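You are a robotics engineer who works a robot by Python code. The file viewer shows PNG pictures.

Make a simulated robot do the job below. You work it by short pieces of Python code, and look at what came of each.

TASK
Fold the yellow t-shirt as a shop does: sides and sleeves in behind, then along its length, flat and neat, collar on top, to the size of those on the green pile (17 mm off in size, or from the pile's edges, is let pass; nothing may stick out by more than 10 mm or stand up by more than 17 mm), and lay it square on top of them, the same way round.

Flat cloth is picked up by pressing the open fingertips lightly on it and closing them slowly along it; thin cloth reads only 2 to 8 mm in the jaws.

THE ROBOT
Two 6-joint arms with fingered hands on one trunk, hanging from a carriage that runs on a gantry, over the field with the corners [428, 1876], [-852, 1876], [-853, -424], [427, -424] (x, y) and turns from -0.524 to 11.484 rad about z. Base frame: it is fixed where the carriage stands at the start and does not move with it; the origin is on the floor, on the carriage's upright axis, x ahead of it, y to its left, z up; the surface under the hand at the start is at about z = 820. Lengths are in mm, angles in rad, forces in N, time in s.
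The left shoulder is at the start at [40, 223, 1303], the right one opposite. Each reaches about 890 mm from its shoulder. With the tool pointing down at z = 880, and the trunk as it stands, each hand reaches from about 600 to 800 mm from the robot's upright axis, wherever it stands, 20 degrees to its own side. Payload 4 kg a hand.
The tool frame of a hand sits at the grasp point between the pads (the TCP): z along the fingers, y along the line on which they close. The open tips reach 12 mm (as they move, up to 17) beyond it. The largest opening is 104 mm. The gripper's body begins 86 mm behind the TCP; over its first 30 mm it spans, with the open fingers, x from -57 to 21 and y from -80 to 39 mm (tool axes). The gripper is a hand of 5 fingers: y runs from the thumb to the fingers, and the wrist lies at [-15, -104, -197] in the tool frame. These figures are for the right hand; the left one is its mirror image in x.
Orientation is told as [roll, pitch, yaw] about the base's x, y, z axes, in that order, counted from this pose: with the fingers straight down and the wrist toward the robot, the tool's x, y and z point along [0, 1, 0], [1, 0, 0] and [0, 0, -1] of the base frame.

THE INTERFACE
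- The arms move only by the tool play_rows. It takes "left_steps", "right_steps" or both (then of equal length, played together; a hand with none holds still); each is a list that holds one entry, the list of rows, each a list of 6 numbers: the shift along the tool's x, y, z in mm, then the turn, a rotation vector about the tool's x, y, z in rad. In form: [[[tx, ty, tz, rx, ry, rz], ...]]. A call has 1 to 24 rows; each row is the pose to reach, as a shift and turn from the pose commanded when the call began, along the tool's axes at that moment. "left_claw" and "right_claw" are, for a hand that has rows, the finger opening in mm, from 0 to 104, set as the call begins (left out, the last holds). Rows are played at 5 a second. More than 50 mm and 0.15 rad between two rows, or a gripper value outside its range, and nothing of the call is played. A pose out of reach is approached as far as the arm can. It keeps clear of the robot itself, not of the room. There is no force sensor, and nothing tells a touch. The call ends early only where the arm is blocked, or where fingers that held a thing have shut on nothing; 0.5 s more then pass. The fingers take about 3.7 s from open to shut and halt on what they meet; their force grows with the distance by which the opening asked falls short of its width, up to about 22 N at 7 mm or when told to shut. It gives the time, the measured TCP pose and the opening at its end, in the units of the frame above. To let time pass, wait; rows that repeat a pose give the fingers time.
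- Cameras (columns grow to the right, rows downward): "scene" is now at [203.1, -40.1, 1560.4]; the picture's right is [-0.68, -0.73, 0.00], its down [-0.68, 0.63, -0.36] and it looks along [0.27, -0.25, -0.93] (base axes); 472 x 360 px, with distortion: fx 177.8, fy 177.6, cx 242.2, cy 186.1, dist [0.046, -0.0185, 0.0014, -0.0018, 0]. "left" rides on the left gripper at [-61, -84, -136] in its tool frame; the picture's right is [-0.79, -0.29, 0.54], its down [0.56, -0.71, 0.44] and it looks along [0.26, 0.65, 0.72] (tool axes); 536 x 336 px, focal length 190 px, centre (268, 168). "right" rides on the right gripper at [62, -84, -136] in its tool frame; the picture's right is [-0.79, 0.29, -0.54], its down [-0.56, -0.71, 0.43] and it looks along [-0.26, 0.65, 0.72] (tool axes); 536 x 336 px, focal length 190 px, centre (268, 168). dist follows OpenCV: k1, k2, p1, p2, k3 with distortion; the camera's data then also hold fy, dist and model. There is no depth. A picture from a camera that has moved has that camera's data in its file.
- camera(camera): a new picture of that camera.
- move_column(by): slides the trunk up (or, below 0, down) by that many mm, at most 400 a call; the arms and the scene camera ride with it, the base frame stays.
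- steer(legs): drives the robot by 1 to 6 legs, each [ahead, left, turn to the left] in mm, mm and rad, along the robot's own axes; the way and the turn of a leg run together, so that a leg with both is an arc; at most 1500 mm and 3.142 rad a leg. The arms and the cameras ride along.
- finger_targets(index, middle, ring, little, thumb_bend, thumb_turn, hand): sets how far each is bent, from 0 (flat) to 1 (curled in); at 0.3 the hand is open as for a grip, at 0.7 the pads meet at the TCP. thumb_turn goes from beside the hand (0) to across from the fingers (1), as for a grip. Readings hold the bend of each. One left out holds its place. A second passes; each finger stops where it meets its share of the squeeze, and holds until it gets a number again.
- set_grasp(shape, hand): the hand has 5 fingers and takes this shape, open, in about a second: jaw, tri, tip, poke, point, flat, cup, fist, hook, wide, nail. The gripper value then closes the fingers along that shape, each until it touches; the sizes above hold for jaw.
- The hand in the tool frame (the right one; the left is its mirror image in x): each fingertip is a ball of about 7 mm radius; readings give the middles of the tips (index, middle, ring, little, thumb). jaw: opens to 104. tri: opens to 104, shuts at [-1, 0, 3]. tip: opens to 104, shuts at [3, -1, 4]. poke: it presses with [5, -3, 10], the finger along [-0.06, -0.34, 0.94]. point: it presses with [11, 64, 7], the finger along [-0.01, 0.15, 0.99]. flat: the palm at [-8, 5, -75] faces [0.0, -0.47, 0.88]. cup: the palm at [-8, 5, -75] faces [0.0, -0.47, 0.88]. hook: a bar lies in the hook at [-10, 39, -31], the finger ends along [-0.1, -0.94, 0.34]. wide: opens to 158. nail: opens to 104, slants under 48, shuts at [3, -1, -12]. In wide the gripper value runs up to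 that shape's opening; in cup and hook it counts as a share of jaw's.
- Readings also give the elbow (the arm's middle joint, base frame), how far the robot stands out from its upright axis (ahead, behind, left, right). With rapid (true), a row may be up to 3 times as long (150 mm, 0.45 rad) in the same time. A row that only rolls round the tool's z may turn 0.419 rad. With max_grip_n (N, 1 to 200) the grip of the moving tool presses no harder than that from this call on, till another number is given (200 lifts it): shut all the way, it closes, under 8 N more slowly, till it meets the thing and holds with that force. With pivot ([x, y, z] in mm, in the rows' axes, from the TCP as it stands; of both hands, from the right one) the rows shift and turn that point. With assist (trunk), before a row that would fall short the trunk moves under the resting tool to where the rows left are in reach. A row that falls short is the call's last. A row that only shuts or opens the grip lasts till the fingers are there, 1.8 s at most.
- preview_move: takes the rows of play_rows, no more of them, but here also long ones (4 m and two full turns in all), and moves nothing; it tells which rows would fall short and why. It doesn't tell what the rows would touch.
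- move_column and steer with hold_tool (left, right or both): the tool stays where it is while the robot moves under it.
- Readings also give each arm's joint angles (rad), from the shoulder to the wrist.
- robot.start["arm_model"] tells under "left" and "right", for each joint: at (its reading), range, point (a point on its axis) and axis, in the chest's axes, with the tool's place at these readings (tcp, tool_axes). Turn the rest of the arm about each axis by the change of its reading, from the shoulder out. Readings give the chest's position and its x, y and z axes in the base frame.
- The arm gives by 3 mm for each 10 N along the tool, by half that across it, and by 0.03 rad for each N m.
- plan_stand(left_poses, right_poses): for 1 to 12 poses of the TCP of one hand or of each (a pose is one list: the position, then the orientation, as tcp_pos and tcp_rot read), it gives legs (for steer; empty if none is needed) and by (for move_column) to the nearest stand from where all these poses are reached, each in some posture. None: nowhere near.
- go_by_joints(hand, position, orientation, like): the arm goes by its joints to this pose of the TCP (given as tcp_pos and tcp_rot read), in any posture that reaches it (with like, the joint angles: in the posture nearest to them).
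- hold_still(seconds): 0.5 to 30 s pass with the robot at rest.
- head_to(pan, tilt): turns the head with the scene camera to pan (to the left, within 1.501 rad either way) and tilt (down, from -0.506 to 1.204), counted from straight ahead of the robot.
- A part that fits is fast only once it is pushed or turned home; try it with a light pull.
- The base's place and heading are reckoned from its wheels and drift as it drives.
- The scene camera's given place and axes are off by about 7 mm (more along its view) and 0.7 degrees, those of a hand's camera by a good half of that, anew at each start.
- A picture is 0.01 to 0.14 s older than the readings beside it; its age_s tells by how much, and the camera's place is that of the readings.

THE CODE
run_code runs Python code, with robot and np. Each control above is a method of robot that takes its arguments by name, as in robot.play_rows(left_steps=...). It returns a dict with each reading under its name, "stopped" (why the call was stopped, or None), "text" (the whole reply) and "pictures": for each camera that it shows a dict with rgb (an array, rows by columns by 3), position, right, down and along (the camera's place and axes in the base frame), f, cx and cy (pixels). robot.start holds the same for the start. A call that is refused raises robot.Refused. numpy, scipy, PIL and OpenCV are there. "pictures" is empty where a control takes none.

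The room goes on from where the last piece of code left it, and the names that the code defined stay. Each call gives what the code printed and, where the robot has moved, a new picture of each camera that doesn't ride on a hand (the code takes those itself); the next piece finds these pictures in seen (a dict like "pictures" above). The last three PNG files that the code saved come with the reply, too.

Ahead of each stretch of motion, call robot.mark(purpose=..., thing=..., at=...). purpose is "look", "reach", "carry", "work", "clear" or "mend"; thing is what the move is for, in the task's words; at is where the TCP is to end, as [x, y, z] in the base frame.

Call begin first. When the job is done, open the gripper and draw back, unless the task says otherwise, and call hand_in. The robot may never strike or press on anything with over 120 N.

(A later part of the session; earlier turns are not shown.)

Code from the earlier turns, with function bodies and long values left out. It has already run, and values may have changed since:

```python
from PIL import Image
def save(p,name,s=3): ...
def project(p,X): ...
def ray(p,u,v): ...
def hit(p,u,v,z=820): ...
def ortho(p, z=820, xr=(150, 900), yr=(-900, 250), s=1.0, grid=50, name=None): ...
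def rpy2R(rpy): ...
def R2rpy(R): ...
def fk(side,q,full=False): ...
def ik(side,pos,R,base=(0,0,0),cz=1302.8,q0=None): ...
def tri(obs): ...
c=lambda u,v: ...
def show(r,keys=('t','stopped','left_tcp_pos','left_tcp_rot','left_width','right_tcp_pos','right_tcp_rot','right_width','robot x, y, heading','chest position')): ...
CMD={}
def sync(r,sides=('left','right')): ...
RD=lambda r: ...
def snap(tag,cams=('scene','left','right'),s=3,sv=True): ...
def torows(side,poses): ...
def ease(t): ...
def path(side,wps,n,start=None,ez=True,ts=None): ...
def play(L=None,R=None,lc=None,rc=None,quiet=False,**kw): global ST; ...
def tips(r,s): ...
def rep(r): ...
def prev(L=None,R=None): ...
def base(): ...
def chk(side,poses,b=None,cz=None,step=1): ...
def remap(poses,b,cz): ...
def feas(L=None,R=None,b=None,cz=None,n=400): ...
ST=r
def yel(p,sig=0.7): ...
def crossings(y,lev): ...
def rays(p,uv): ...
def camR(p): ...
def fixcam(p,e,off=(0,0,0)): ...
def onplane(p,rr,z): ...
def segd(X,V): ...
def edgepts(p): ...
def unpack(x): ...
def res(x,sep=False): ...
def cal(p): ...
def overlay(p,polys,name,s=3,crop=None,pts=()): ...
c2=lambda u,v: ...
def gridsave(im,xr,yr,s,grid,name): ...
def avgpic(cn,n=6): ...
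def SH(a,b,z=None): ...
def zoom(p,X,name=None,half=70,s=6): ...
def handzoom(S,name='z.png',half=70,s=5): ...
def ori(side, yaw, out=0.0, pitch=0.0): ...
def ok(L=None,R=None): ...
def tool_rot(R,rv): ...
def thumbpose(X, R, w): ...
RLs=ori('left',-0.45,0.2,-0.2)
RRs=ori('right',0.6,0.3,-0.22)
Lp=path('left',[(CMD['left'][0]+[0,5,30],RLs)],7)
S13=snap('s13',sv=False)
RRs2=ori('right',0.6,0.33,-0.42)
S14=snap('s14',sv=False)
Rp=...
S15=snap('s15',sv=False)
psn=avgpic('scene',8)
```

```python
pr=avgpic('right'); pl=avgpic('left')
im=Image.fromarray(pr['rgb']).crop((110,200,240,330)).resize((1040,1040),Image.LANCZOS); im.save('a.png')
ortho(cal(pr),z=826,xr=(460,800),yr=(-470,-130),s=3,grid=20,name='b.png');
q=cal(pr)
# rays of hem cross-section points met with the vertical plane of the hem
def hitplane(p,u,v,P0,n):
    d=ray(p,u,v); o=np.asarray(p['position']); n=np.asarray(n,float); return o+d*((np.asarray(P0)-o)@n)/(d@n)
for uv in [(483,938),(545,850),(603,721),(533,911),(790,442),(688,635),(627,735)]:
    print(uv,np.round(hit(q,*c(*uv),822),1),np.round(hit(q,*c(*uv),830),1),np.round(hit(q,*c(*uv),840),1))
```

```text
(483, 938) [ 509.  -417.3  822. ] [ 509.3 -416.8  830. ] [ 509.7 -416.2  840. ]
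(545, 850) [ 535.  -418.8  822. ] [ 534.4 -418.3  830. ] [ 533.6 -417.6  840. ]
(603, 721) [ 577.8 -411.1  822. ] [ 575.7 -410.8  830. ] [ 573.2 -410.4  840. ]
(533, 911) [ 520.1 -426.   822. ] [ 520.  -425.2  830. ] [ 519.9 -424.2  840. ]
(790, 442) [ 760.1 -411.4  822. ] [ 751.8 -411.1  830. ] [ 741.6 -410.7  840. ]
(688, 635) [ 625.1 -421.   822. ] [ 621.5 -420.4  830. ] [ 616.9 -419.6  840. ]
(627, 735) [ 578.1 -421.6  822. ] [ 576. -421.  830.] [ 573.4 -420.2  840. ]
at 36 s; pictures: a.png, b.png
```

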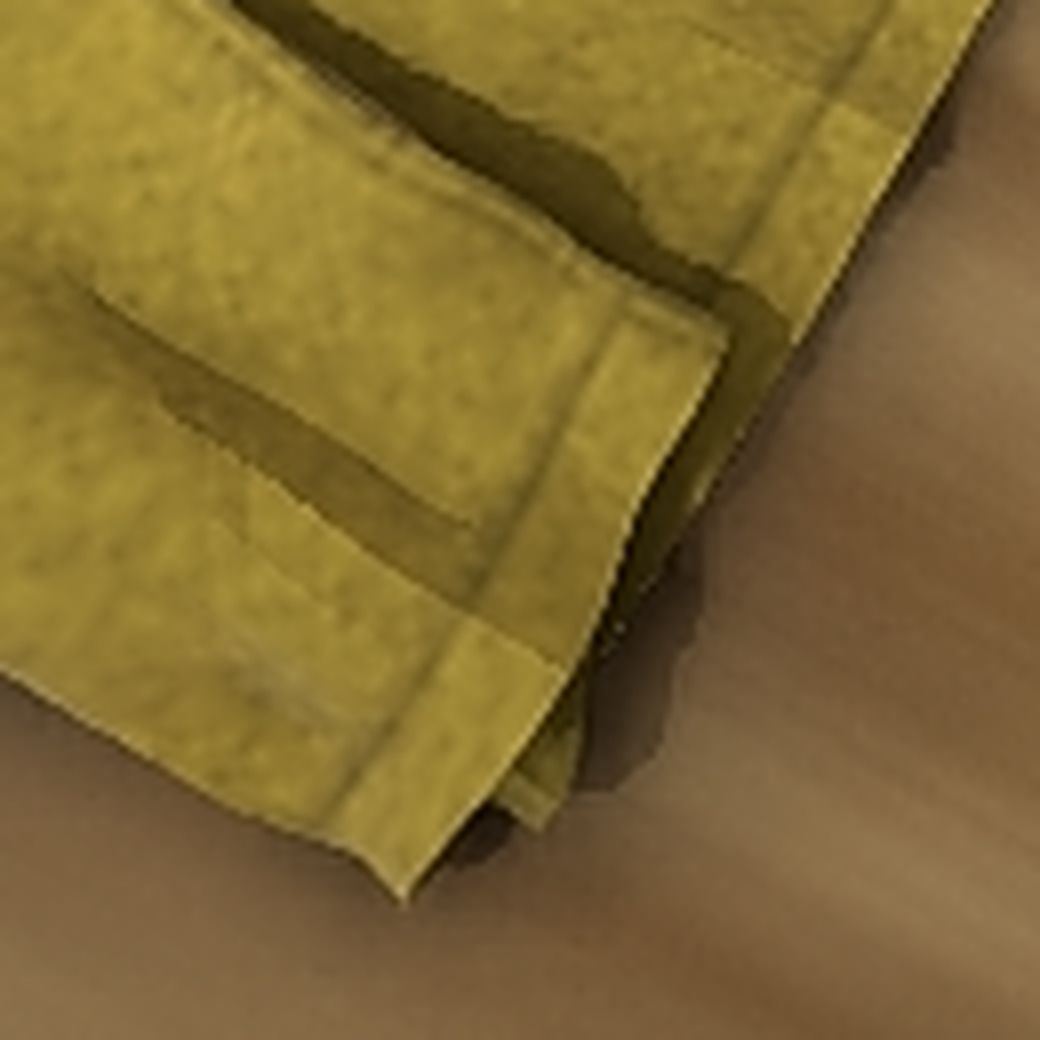

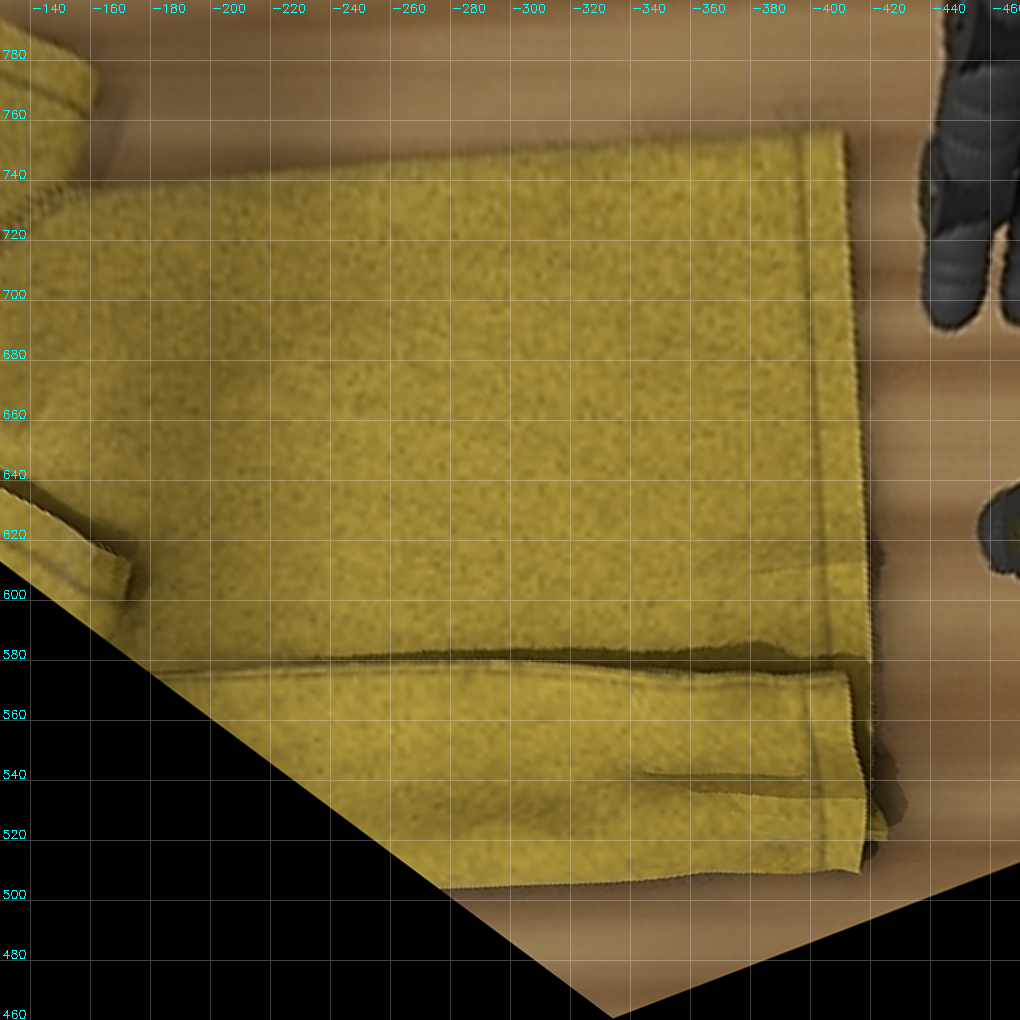

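```python
O=np.array([592.,-421.]); ax=np.array([-0.075,0.9972]); bx_=np.array([0.9972,0.075])
def far_poses():
    L=[([787,-69.5,880],ori('left',0.05,0.1,0)),([787,-69.5,830],ori('left',0.05,0.1,0)),([768,-70.5,830],ori('left',0.05,0.1,0)),(SH(337,160,880),ori('left',0.0,0.2,-0.15)),(SH(337,100,907),ori('left',-0.05,0.25,-0.3)),(SH(337,0,845),ori('left',-0.1,0.3,-0.6)),(SH(320,-30,845),ori('left',-0.1,0.3,0.1)),(SH(310,-90,845),ori('left',-0.3,0.3,0.15))]
    R=[(SH(20,141,880),ori('right',0.075,0.1,0)),(SH(20,141,830),ori('right',0.075,0.1,0)),(SH(20,124,830),ori('right',0.075,0.1,0)),(SH(20,115,848),ori('right',0.1,0.18,-0.15)),(SH(20,100,850),ori('right',0.1,0.2,-0.3)),(SH(20,73,844),ori('right',0.1,0.25,-0.6)),(SH(20,45,844),ori('right',0.1,0.22,0.1)),(SH(20,-10,844),ori('right',0.2,0.22,0.15))]
    return L,R
L,R=far_poses()
for b in [(105,-238,0),(105,-245,0.05)]:
    print(b); chk('left',L,b=b); chk('right',R,b=b)
```

```text
(105, -238, 0)
left [787. -70. 880.] [-0.1   0.    0.05] q [ 0.62 -0.16  0.    0.94 -0.14 -0.92  0.18] e 0.0 m 0.03 elb [ 368.  -70. 1105.] wr [ 681.  -40. 1075.]
left [787. -70. 830.] [-0.1   0.    0.05] q [ 0.67 -0.15  0.    0.7  -0.15 -0.72  0.21] e 0.0 m 0.04 elb [ 379.  -65. 1114.] wr [ 681.  -40. 1025.]
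left [768. -70. 830.] [-0.1   0.    0.05] q [ 0.57 -0.16  0.    0.86 -0.15 -0.79  0.19] e 0.0 m 0.03 elb [ 355.  -68. 1094.] wr [ 662.  -41. 1025.]
left [726. -73. 880.] [-0.2  -0.15  0.  ] q [ 0.32 -0.15  0.    1.39  0.03 -0.91  0.03] e 0.0 m 0.04 elb [ 282.  -67. 1050.] wr [ 595.  -19. 1053.]
left [666. -77. 907.] [-0.23 -0.3  -0.05] q [ 0.09 -0.17  0.    1.74  0.15 -0.9  -0.11] e 0.0 m 0.02 elb [ 205.  -72. 1027.] wr [ 514.   -9. 1056.]
left [567. -85. 845.] [-0.23 -0.6  -0.12] q [-0.29 -0.1   0.    1.84  0.74 -0.44 -0.7 ] e 0.0 m 0.09 elb [  77.  -49. 1026.] wr [383.  -2. 942.]
left [ 538. -104.  845.] [-0.31  0.1  -0.1 ] q [-0.07 -0.19  0.    1.85  0.18 -1.27 -0.06] e 7.4 m 0.0 elb [ 153.  -80. 1023.] wr [ 462.  -11. 1035.]
left [ 479. -119.  845.] [-0.34  0.14 -0.3 ] q [-0.16 -0.19  0.    1.96  0.29 -1.41 -0.23] e 7.9 m 0.0 elb [ 121.  -80. 1024.] wr [ 431.   -7. 1035.]
right [ 731. -390.  880.] [0.1  0.   0.07] q [ 0.44 -0.19  0.    1.26 -0.06 -1.06 -0.01] e 1.3 m 0.0 elb [ 316. -396. 1070.] wr [ 630. -435. 1075.]
right [ 731. -390.  830.] [0.1  0.   0.07] q [ 0.45 -0.18  0.    1.09 -0.06 -0.89  0.  ] e 0.0 m 0.01 elb [ 318. -401. 1070.] wr [ 630. -433. 1025.]
right [ 714. -392.  830.] [0.1  0.   0.07] q [ 0.39 -0.18  0.    1.18 -0.06 -0.93 -0.01] e 0.0 m 0.01 elb [ 301. -398. 1061.] wr [ 613. -434. 1025.]
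right [ 705. -392.  848.] [ 0.16 -0.15  0.1 ] q [ 0.27 -0.16  0.    1.37  0.08 -0.87 -0.11] e 0.0 m 0.03 elb [ 266. -406. 1044.] wr [ 579. -453. 1022.]
right [ 690. -394.  850.] [ 0.17 -0.3   0.1 ] q [ 0.16 -0.16  0.    1.48  0.16 -0.72 -0.19] e 0.0 m 0.03 elb [ 228. -407. 1032.] wr [ 540. -458. 1003.]
right [ 663. -396.  844.] [ 0.18 -0.6   0.12] q [-0.02 -0.11  0.    1.57  0.61 -0.4  -0.6 ] e 0.0 m 0.08 elb [ 169. -425. 1020.] wr [ 477. -469.  944.]
right [ 635. -398.  844.] [0.23 0.1  0.1 ] q [ 0.21 -0.15  0.    1.53  0.1  -1.21 -0.03] e 0.0 m 0.04 elb [ 244. -411. 1036.] wr [ 557. -465. 1042.]
right [ 581. -402.  844.] [0.25 0.15 0.2 ] q [ 0.1  -0.12  0.    1.69  0.18 -1.34 -0.12] e 0.0 m 0.07 elb [ 208. -418. 1026.] wr [ 519. -479. 1045.]
(105, -245, 0.05)
left [787. -70. 880.] [-0.1   0.    0.05] q [ 0.67 -0.19  0.    0.85 -0.14 -0.88  0.15] e 1.2 m 0.0 elb [ 370.  -73. 1117.] wr [ 681.  -38. 1075.]
left [787. -70. 830.] [-0.1   0.    0.05] q [ 0.73 -0.18  0.    0.58 -0.16 -0.66  0.2 ] e 0.0 m 0.01 elb [ 385.  -68. 1130.] wr [ 681.  -40. 1025.]
left [768. -70. 830.] [-0.1   0.    0.05] q [ 0.62 -0.19  0.    0.77 -0.16 -0.75  0.17] e 0.0 m 0.0 elb [ 359.  -73. 1106.] wr [ 662.  -41. 1025.]
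left [726. -73. 880.] [-0.2  -0.15  0.  ] q [ 0.36 -0.19  0.    1.34  0.03 -0.9  -0.01] e 0.0 m 0.0 elb [ 283.  -77. 1056.] wr [ 595.  -19. 1053.]
left [666. -77. 907.] [-0.23 -0.3  -0.05] q [ 0.12 -0.19  0.    1.7   0.19 -0.91 -0.17] e 2.1 m 0.0 elb [ 207.  -82. 1031.] wr [ 515.   -6. 1055.]
left [567. -85. 845.] [-0.23 -0.6  -0.12] q [-0.26 -0.11  0.    1.82  0.78 -0.49 -0.75] e 0.0 m 0.08 elb [  79.  -62. 1024.] wr [383.  -2. 942.]
left [ 538. -104.  845.] [-0.31  0.1  -0.1 ] q [-0.03 -0.19  0.    1.81  0.22 -1.28 -0.1 ] e 13.1 m 0.0 elb [ 156.  -84. 1024.] wr [ 463.   -3. 1032.]
left [ 479. -119.  845.] [-0.34  0.14 -0.3 ] q [-0.13 -0.19  0.    1.92  0.32 -1.43 -0.26] e 12.7 m 0.0 elb [ 125.  -86. 1024.] wr [ 432.   -1. 1032.]
right [ 731. -390.  880.] [0.1  0.   0.07] q [ 0.41 -0.16  0.    1.31 -0.07 -1.08  0.03] e 0.0 m 0.03 elb [ 315. -403. 1062.] wr [ 630. -433. 1075.]
right [ 731. -390.  830.] [0.1  0.   0.07] q [ 0.41 -0.14  0.    1.15 -0.06 -0.91  0.04] e 0.0 m 0.05 elb [ 317. -408. 1062.] wr [ 630. -433. 1025.]
right [ 714. -392.  830.] [0.1  0.   0.07] q [ 0.35 -0.15  0.    1.23 -0.06 -0.94  0.03] e 0.0 m 0.04 elb [ 299. -407. 1054.] wr [ 613. -434. 1025.]
right [ 705. -392.  848.] [ 0.16 -0.15  0.1 ] q [ 0.24 -0.13  0.    1.42  0.08 -0.87 -0.05] e 0.0 m 0.06 elb [ 264. -417. 1038.] wr [ 579. -453. 1022.]
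right [ 690. -394.  850.] [ 0.17 -0.3   0.1 ] q [ 0.12 -0.13  0.    1.52  0.14 -0.71 -0.13] e 0.0 m 0.06 elb [ 226. -419. 1028.] wr [ 540. -458. 1003.]
right [ 663. -396.  844.] [ 0.18 -0.6   0.12] q [-0.05 -0.08  0.    1.59  0.55 -0.37 -0.52] e 0.0 m 0.11 elb [ 168. -436. 1019.] wr [ 477. -469.  944.]
right [ 635. -398.  844.] [0.23 0.1  0.1 ] q [ 0.17 -0.11  0.    1.58  0.11 -1.21  0.01] e 0.0 m 0.08 elb [ 242. -423. 1031.] wr [ 557. -465. 1042.]
right [ 581. -402.  844.] [0.25 0.15 0.2 ] q [ 0.06 -0.09  0.    1.74  0.2  -1.33 -0.07] e 0.0 m 0.1 elb [ 205. -433. 1022.] wr [ 519. -479. 1045.]
at 36 s; pictures: none, as the robot has not moved
```

```python
robot.mark(purpose='reach',thing='yellow t-shirt (far sleeve and hem corner)',at=[789,-71,860])
r=robot.steer(legs=[[100,25,0]]); ST=r; sync(r); rep(r)
S16=snap('s16',sv=False)
yl,yr=0.02,0.14
RL,RR=ori('left',yl,0.09),ori('right',yr,0.10)
Lp=path('left',[([789,-72,862],RL)],6); Rp=path('right',[([731,-389,862],RR)],6)
chk('left',Lp[-1:]);chk('right',Rp[-1:])
ok(Lp,Rp); r=play(Lp,Rp,lc=36,rc=35)
pl=avgpic('left',4); pr=avgpic('right',4); psn=avgpic('scene',6)
ortho(cal(pl),z=822,xr=(600,900),yr=(-220,60),s=3.5,grid=20,name='a.png')
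ortho(cal(pr),z=822,xr=(600,900),yr=(-460,-180),s=3.5,grid=20,name='b.png')
ortho(cal(psn),z=826,xr=(440,860),yr=(-470,60),s=2.4,grid=20,name='c.png');
```

```text
t 37.9 stopped None chest [109.5, -236.5, 1362.7]
  left [766.2, -105.5, 874.1] [-0.11, -0.181, -0.459] err [0. 0. 0.] w 55.0 bend [0.48, 0.48, 0.49, 0.49, 0.49, 1.0]
     tips [[-9.7, 34.8, 4.5], [10.7, 35.0, 4.5], [29.5, 35.0, 1.0], [50.2, 35.2, -11.8], [-0.4, -36.3, 2.6]]
  right [709.1, -413.1, 915.0] [0.12, -0.002, 0.101] err [0. 0. 0.] w 36.7 bend [0.56, 0.56, 0.56, 0.56, 0.56, 1.0]
     tips [[7.6, 25.1, 5.1], [-10.0, 26.0, 4.0], [-27.4, 25.2, 0.2], [-47.7, 25.5, -11.6], [0.9, -25.6, 2.7]]
left [789. -72. 862.] [-0.09  0.    0.02] q [ 0.63 -0.16  0.    0.88 -0.13 -0.86  0.15] e 0.0 m 0.03 elb [ 373.  -68. 1105.] wr [ 684.  -41. 1057.]
right [ 731. -389.  862.] [0.1  0.   0.14] q [ 0.43 -0.18  0.    1.22 -0.01 -1.02 -0.08] e 0.0 m 0.01 elb [ 319. -399. 1068.] wr [ 632. -438. 1057.]
t 40.2 stopped None chest [109.7, -236.4, 1362.7]
  left [788.4, -72.4, 861.2] [-0.089, -0.002, 0.016] err [-0.6 -0.4 -0.8] w 36.7 bend [0.56, 0.56, 0.56, 0.56, 0.55, 1.0]
     tips [[-8.3, 25.1, 5.1], [9.9, 25.1, 4.1], [28.6, 24.2, 1.9], [49.1, 25.9, -12.1], [0.0, -26.3, 3.2]]
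  right [731.2, -389.5, 862.2] [0.103, 0.0, 0.141] err [ 0.2 -0.5  0.2] w 36.3 bend [0.56, 0.57, 0.57, 0.56, 0.56, 1.0]
     tips [[7.6, 25.1, 5.1], [-9.7, 25.0, 3.3], [-27.9, 24.2, -0.4], [-47.7, 25.5, -11.6], [0.9, -25.6, 2.7]]
at 40 s; pictures: scene, a.png, b.png, c.png
```

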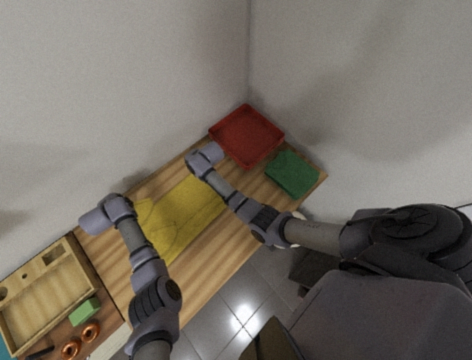

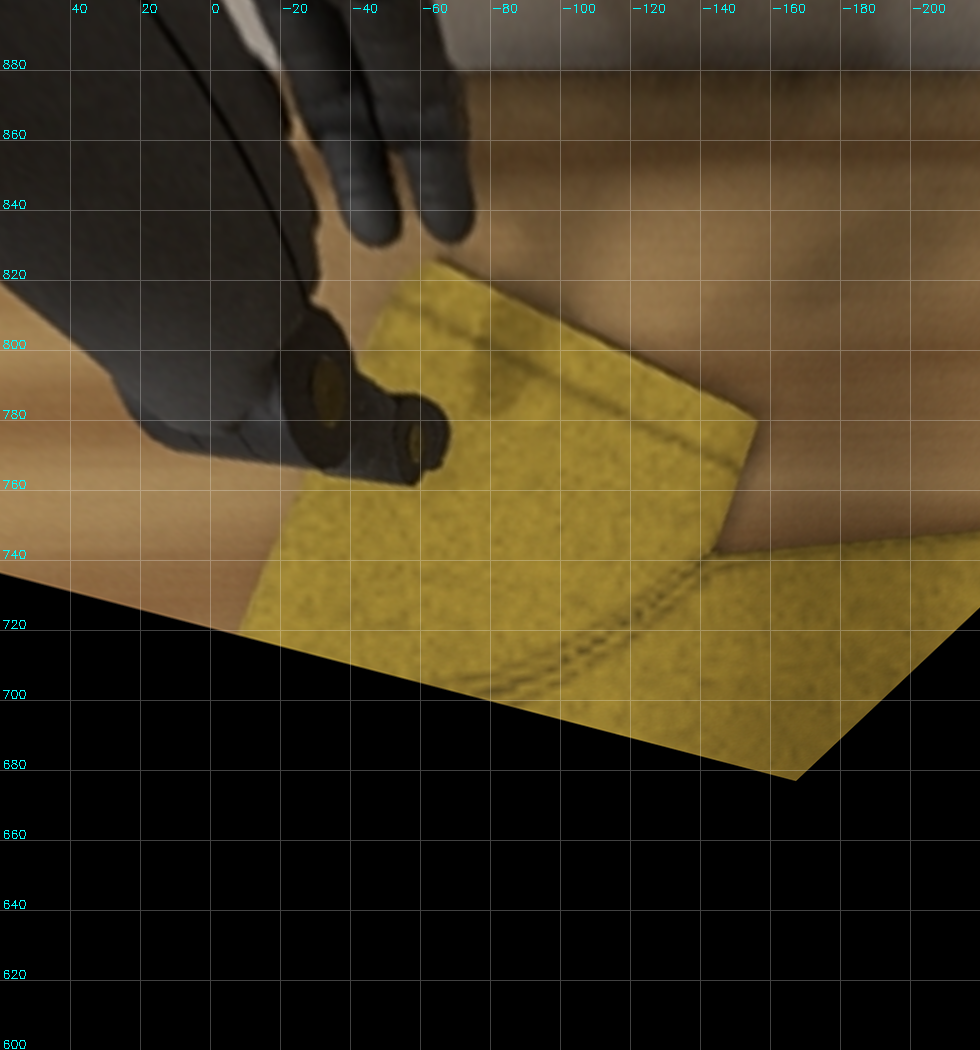

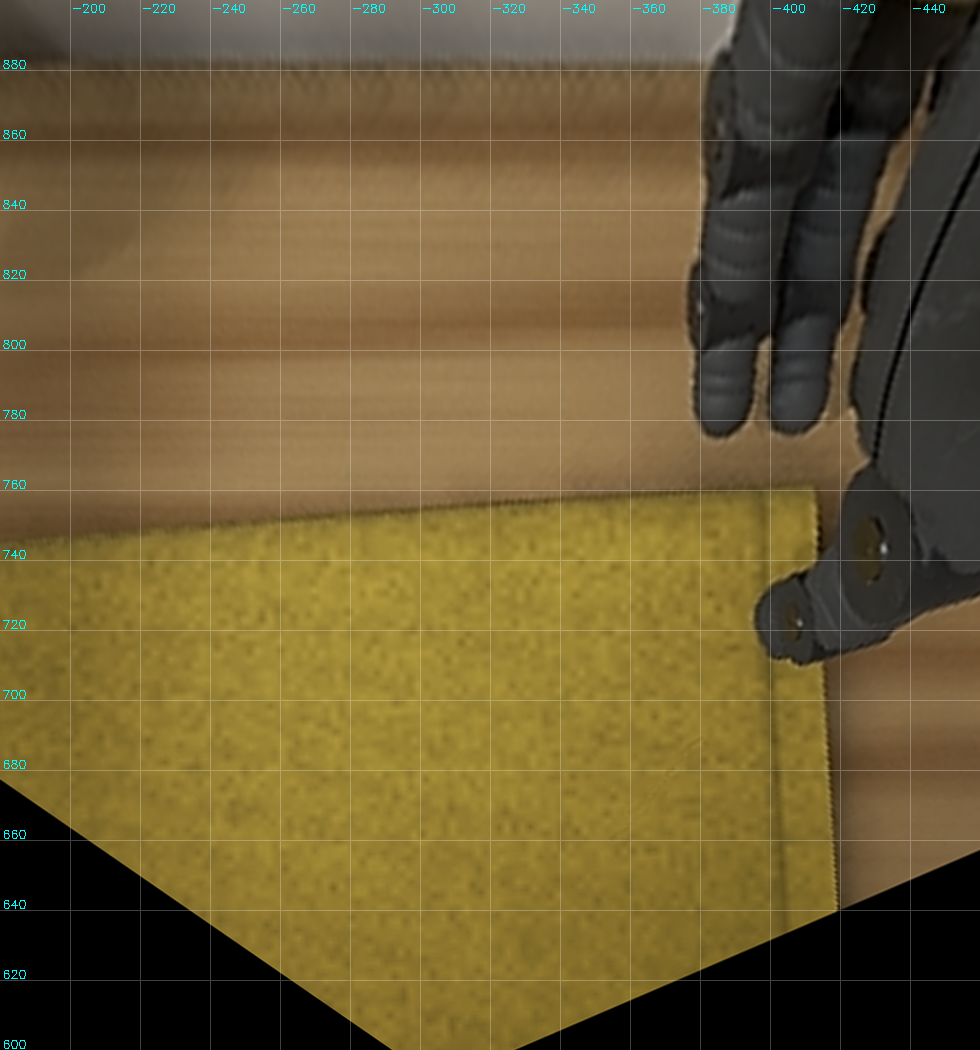

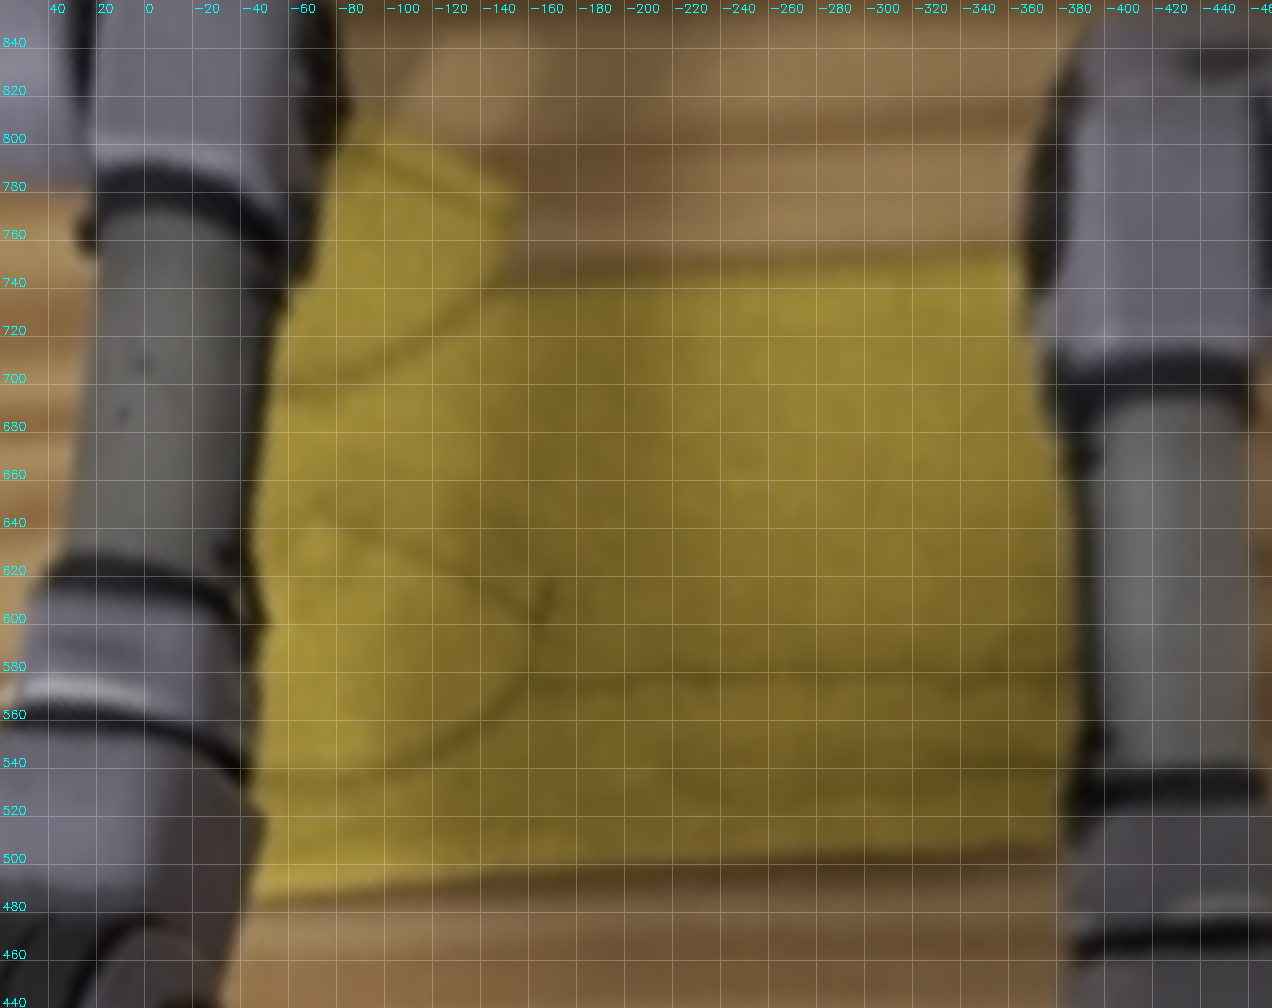

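```python
gl=np.array([789.5,-72.5]); gr=np.array([732.5,-390.5])
RL=tool_rot(ori('left',yl,0.08),[-0.025,0,0]); RR=tool_rot(ori('right',0.16,0.09),[-0.025,0,0])
ul=np.array([np.cos(yl),np.sin(yl)]); ur=np.array([np.cos(0.16),np.sin(0.16)])
robot.mark(purpose='reach',thing='yellow t-shirt (far sleeve and hem corner)',at=[*gl,830])
Lp=path('left',[([*gl,836],RL),([*gl,830],RL)],4,ts=[0,0.6,1]); Rp=path('right',[([*gr,836],RR),([*gr,830],RR)],4,ts=[0,0.6,1])
ok(Lp,Rp); r=play(Lp,Rp)
print(np.round(tips(ST,'left'),1),np.round(tips(ST,'right'),1))
robot.mark(purpose='work',thing='yellow t-shirt (pinch far sleeve and hem corner)',at=[*(gl-16*ul),830])
Lp=path('left',[([*(gl-16*ul),830],RL)],6,ez=False); Rp=path('right',[([*(gr-16*ur),830],RR)],6,ez=False)
Lp+=Lp[-1:]*2; Rp+=Rp[-1:]*2
ok(Lp,Rp); r=play(Lp,Rp,lc=0,rc=0)
print(np.round(tips(ST,'left'),1),np.round(tips(ST,'right'),1))
S17=snap('s17',sv=False); handzoom(S17,half=55,s=7)
```

```text
t 41.4 stopped None chest [110.0, -236.5, 1362.9]
  left [790.3, -73.1, 832.8] [-0.079, -0.024, 0.021] err [ 0.8 -0.6  2.8] w 37.1 bend [0.57, 0.57, 0.56, 0.56, 0.55, 1.0]
     tips [[-8.3, 25.1, 5.1], [9.9, 25.1, 4.1], [28.6, 24.2, 1.9], [49.1, 25.9, -12.1], [0.1, -27.2, 2.7]]
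  right [733.9, -391.7, 833.1] [0.094, -0.024, 0.157] err [ 1.4 -1.2  3.1] w 36.7 bend [0.56, 0.57, 0.57, 0.56, 0.55, 1.0]
     tips [[7.6, 25.1, 5.1], [-9.8, 24.0, 3.9], [-27.9, 24.2, -0.4], [-47.7, 25.5, -11.6], [0.9, -25.6, 2.7]]
[[815.7 -81.2 829. ]
 [815.3 -63.  828.5]
 [814.  -44.2 829.2]
 [814.9 -22.7 841.6]
 [763.2 -73.8 829.4]] [[ 757.5 -379.8  829.3]
 [ 759.2 -397.2  828.9]
 [ 762.2 -415.4  831.5]
 [ 766.5 -435.7  840.8]
 [ 708.5 -394.6  829.9]]
t 43.5 stopped None chest [110.3, -236.4, 1362.7]
  left [775.5, -73.9, 833.7] [-0.079, -0.028, 0.023] err [ 2.  -1.1  3.7] w 0.0 bend [0.69, 0.71, 0.72, 0.72, 0.7, 1.0]
     tips [[-5.5, 4.5, 4.5], [9.6, 3.3, 4.6], [26.4, 0.2, -0.4], [43.3, 0.6, -12.6], [-0.1, -9.8, 3.9]]
  right [719.5, -394.2, 833.9] [0.093, -0.03, 0.157] err [ 2.8 -1.2  3.9] w 0.0 bend [0.68, 0.71, 0.72, 0.72, 0.7, 1.0]
     tips [[6.6, 4.1, 4.8], [-10.3, 4.1, 5.4], [-25.7, 0.2, -0.2], [-43.3, 0.5, -11.8], [0.0, -10.8, 3.3]]
[[780.2 -79.6 829.8]
 [778.7 -64.6 828.5]
 [775.1 -47.6 832. ]
 [774.8 -29.7 842.9]
 [765.8 -74.5 829.5]] [[ 722.6 -386.6  829.9]
 [ 725.3 -403.2  827.7]
 [ 723.8 -419.5  831.7]
 [ 726.7 -437.8  841.6]
 [ 708.9 -395.6  830.3]]
at 44 s; pictures: scene, z.png
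```

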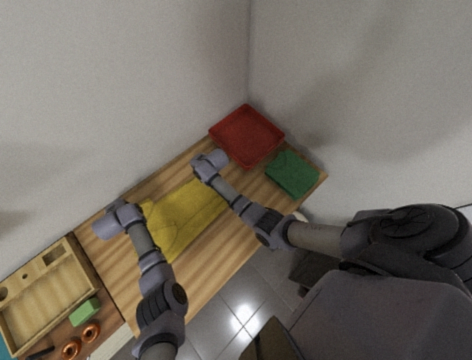

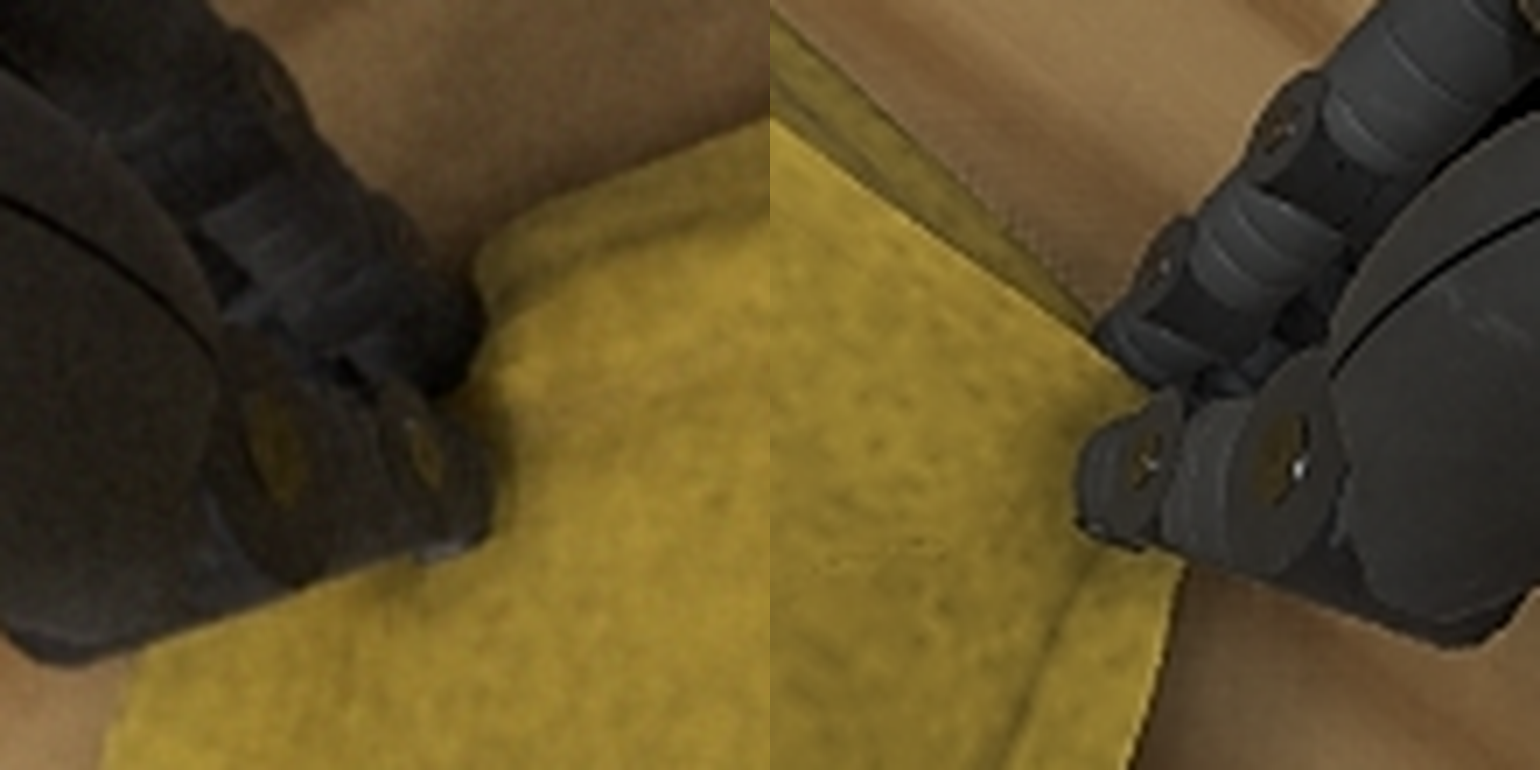

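```python
robot.mark(purpose='work',thing='yellow t-shirt (fold the far side in)',at=list(SH(337,0,845)))
Lp=path('left',[([*(gl-18*ul),852],RL)],4); Rp=path('right',[([*(gr-18*ur),848],ori('right',0.18,0.12,-0.05))],4)
ok(Lp,Rp); r=play(Lp,Rp)
S18=snap('s18',sv=False); handzoom(S18,half=90,s=4)
ortho(cal(avgpic('scene',4)),z=826,xr=(440,860),yr=(-470,60),s=2.4,grid=20,name='c.png');
```

```text
t 45.0 stopped None chest [109.7, -236.4, 1362.7]
  left [770.5, -73.7, 851.1] [-0.078, -0.023, 0.021] err [-1.  -0.8 -0.9] w 0.0 bend [0.69, 0.71, 0.72, 0.72, 0.7, 1.0]
     tips [[-5.9, 2.9, 4.2], [9.6, 3.3, 4.6], [26.4, 0.2, -0.4], [43.3, 0.6, -12.6], [0.7, -10.2, 3.9]]
  right [714.5, -394.8, 848.4] [0.105, -0.047, 0.178] err [-0.2 -1.4  0.4] w 0.0 bend [0.69, 0.7, 0.72, 0.72, 0.7, 1.0]
     tips [[6.6, 4.1, 4.8], [-9.5, 2.9, 4.4], [-25.7, 0.2, -0.2], [-43.3, 0.5, -11.8], [0.0, -10.8, 3.3]]
at 45 s; pictures: scene, z.png, c.png
```

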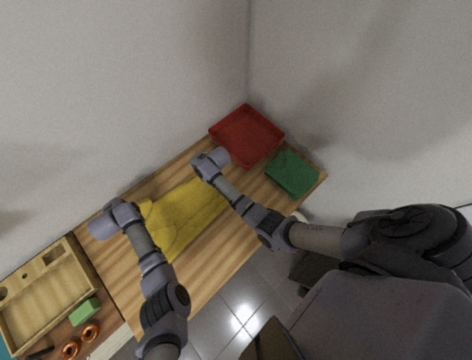

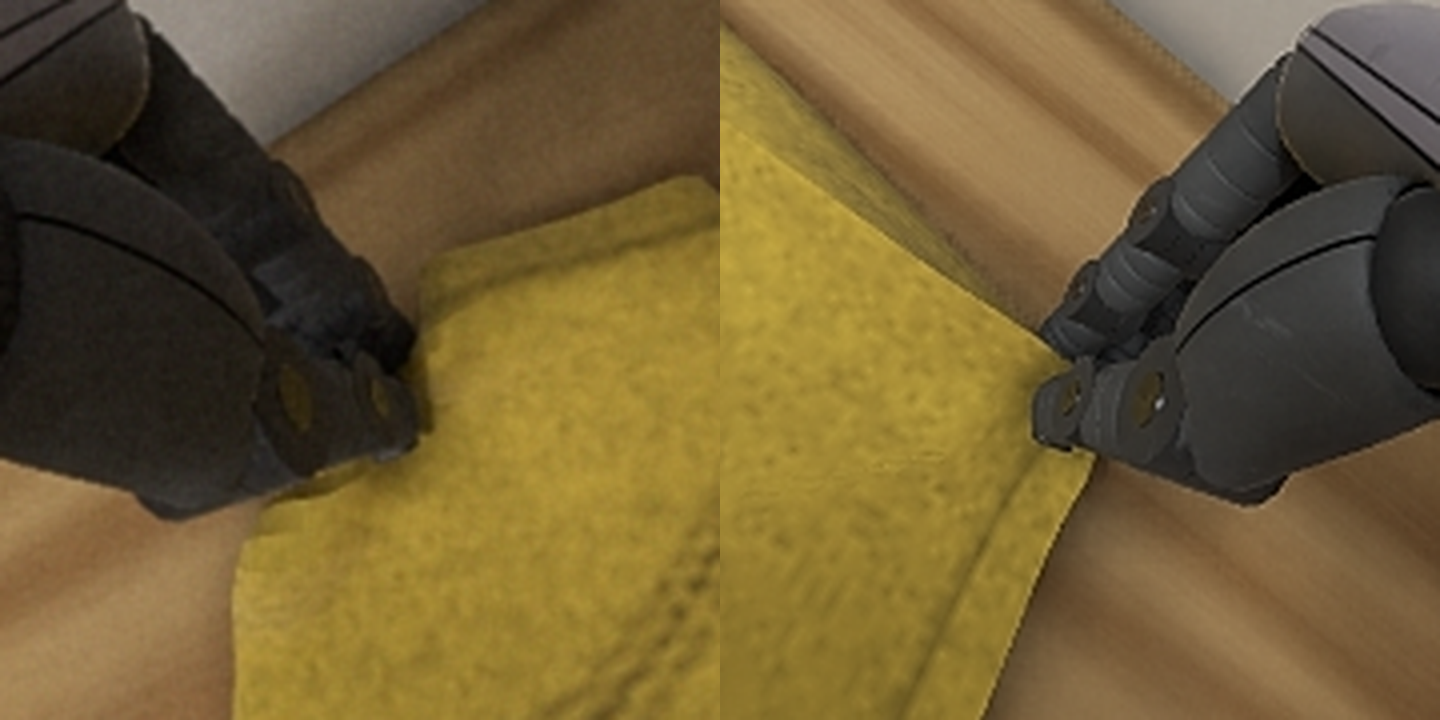

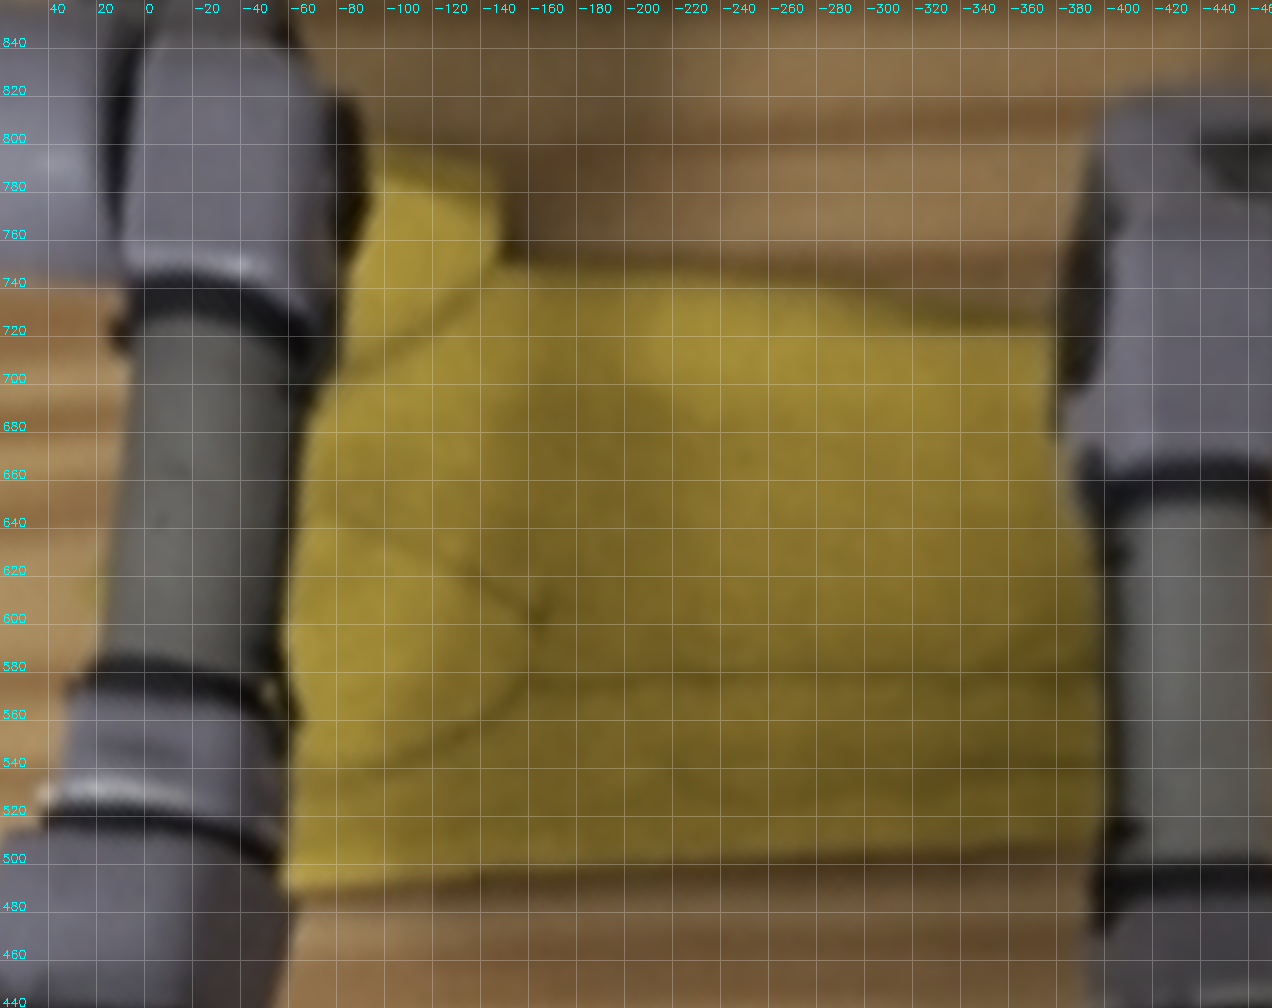

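```python
Lp=path('left',[(SH(334,160,886),ori('left',0.0,0.16,-0.17)),(SH(334,108,903),ori('left',-0.03,0.24,-0.33)),(SH(334,60,892),ori('left',-0.06,0.27,-0.48)),(SH(334,28,866),ori('left',-0.08,0.27,-0.6))],12,ts=[0,0.25,0.5,0.76,1])
Rp=path('right',[(SH(17,116,853),ori('right',0.16,0.16,-0.2)),(SH(17,107,855),ori('right',0.14,0.18,-0.35)),(SH(17,98,854),ori('right',0.12,0.2,-0.5)),(SH(17,90,850),ori('right',0.1,0.2,-0.62))],12,ts=[0,0.25,0.5,0.76,1])
chk('left',Lp[2::3]);chk('right',Rp[2::3])
ok(Lp,Rp); r=play(Lp,Rp)
S19=snap('s19',sv=False); save(S19['left'],'a.png',2); save(S19['right'],'b.png',2)
ortho(cal(avgpic('scene',6)),z=828,xr=(440,780),yr=(-470,60),s=2.4,grid=20,name='c.png');
```

```text
left [737. -75. 880.] [-0.14 -0.14  0.  ] q [ 0.35 -0.18  0.    1.34 -0.07 -0.9   0.06] e 0.0 m 0.01 elb [ 294.  -76. 1055.] wr [ 607.  -33. 1057.]
left [675. -80. 903.] [-0.23 -0.33 -0.03] q [ 0.08 -0.19  0.    1.72  0.12 -0.83 -0.11] e 0.0 m 0.0 elb [ 206.  -77. 1028.] wr [ 517.  -15. 1048.]
left [620. -84. 889.] [-0.23 -0.5  -0.07] q [-0.14 -0.18  0.    1.85  0.35 -0.62 -0.35] e 0.0 m 0.01 elb [ 131.  -74. 1023.] wr [ 442.  -10. 1003.]
left [595. -86. 866.] [-0.22 -0.6  -0.1 ] q [-0.24 -0.15  0.    1.84  0.58 -0.46 -0.58] e 0.0 m 0.04 elb [  99.  -65. 1025.] wr [408. -11. 964.]
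right [ 708. -395.  852.] [ 0.12 -0.16  0.17] q [ 0.27 -0.15  0.    1.39  0.12 -0.88 -0.19] e 0.0 m 0.04 elb [ 269. -408. 1043.] wr [ 582. -456. 1026.]
right [ 697. -396.  855.] [ 0.13 -0.35  0.15] q [ 0.15 -0.15  0.    1.5   0.2  -0.69 -0.27] e 0.0 m 0.04 elb [ 229. -409. 1030.] wr [ 541. -460. 1002.]
right [ 687. -397.  854.] [ 0.13 -0.52  0.13] q [ 0.05 -0.14  0.    1.54  0.37 -0.48 -0.43] e 0.0 m 0.05 elb [ 197. -413. 1024.] wr [ 507. -462.  970.]
right [ 680. -397.  850.] [ 0.13 -0.62  0.12] q [ 0.01 -0.13  0.    1.54  0.53 -0.36 -0.58] e 0.0 m 0.06 elb [ 182. -416. 1022.] wr [ 490. -461.  948.]
t 47.9 stopped None chest [109.9, -236.4, 1362.7]
  left [594.3, -85.6, 865.2] [-0.215, -0.595, -0.093] err [-0.6  0.2 -0.8] w 0.0 bend [0.7, 0.71, 0.72, 0.72, 0.7, 1.0]
     tips [[-5.9, 2.9, 4.2], [9.6, 3.3, 4.6], [26.4, 0.2, -0.4], [43.3, 0.6, -12.6], [0.7, -8.5, 4.2]]
  right [680.8, -398.7, 850.9] [0.134, -0.616, 0.119] err [ 0.3 -1.4  0.9] w 0.0 bend [0.68, 0.7, 0.72, 0.72, 0.7, 1.0]
     tips [[6.6, 4.1, 4.8], [-9.3, 4.0, 6.4], [-25.7, 0.2, -0.2], [-43.3, 0.5, -11.8], [1.2, -10.1, 3.4]]
at 48 s; pictures: scene, a.png, b.png, c.png
```

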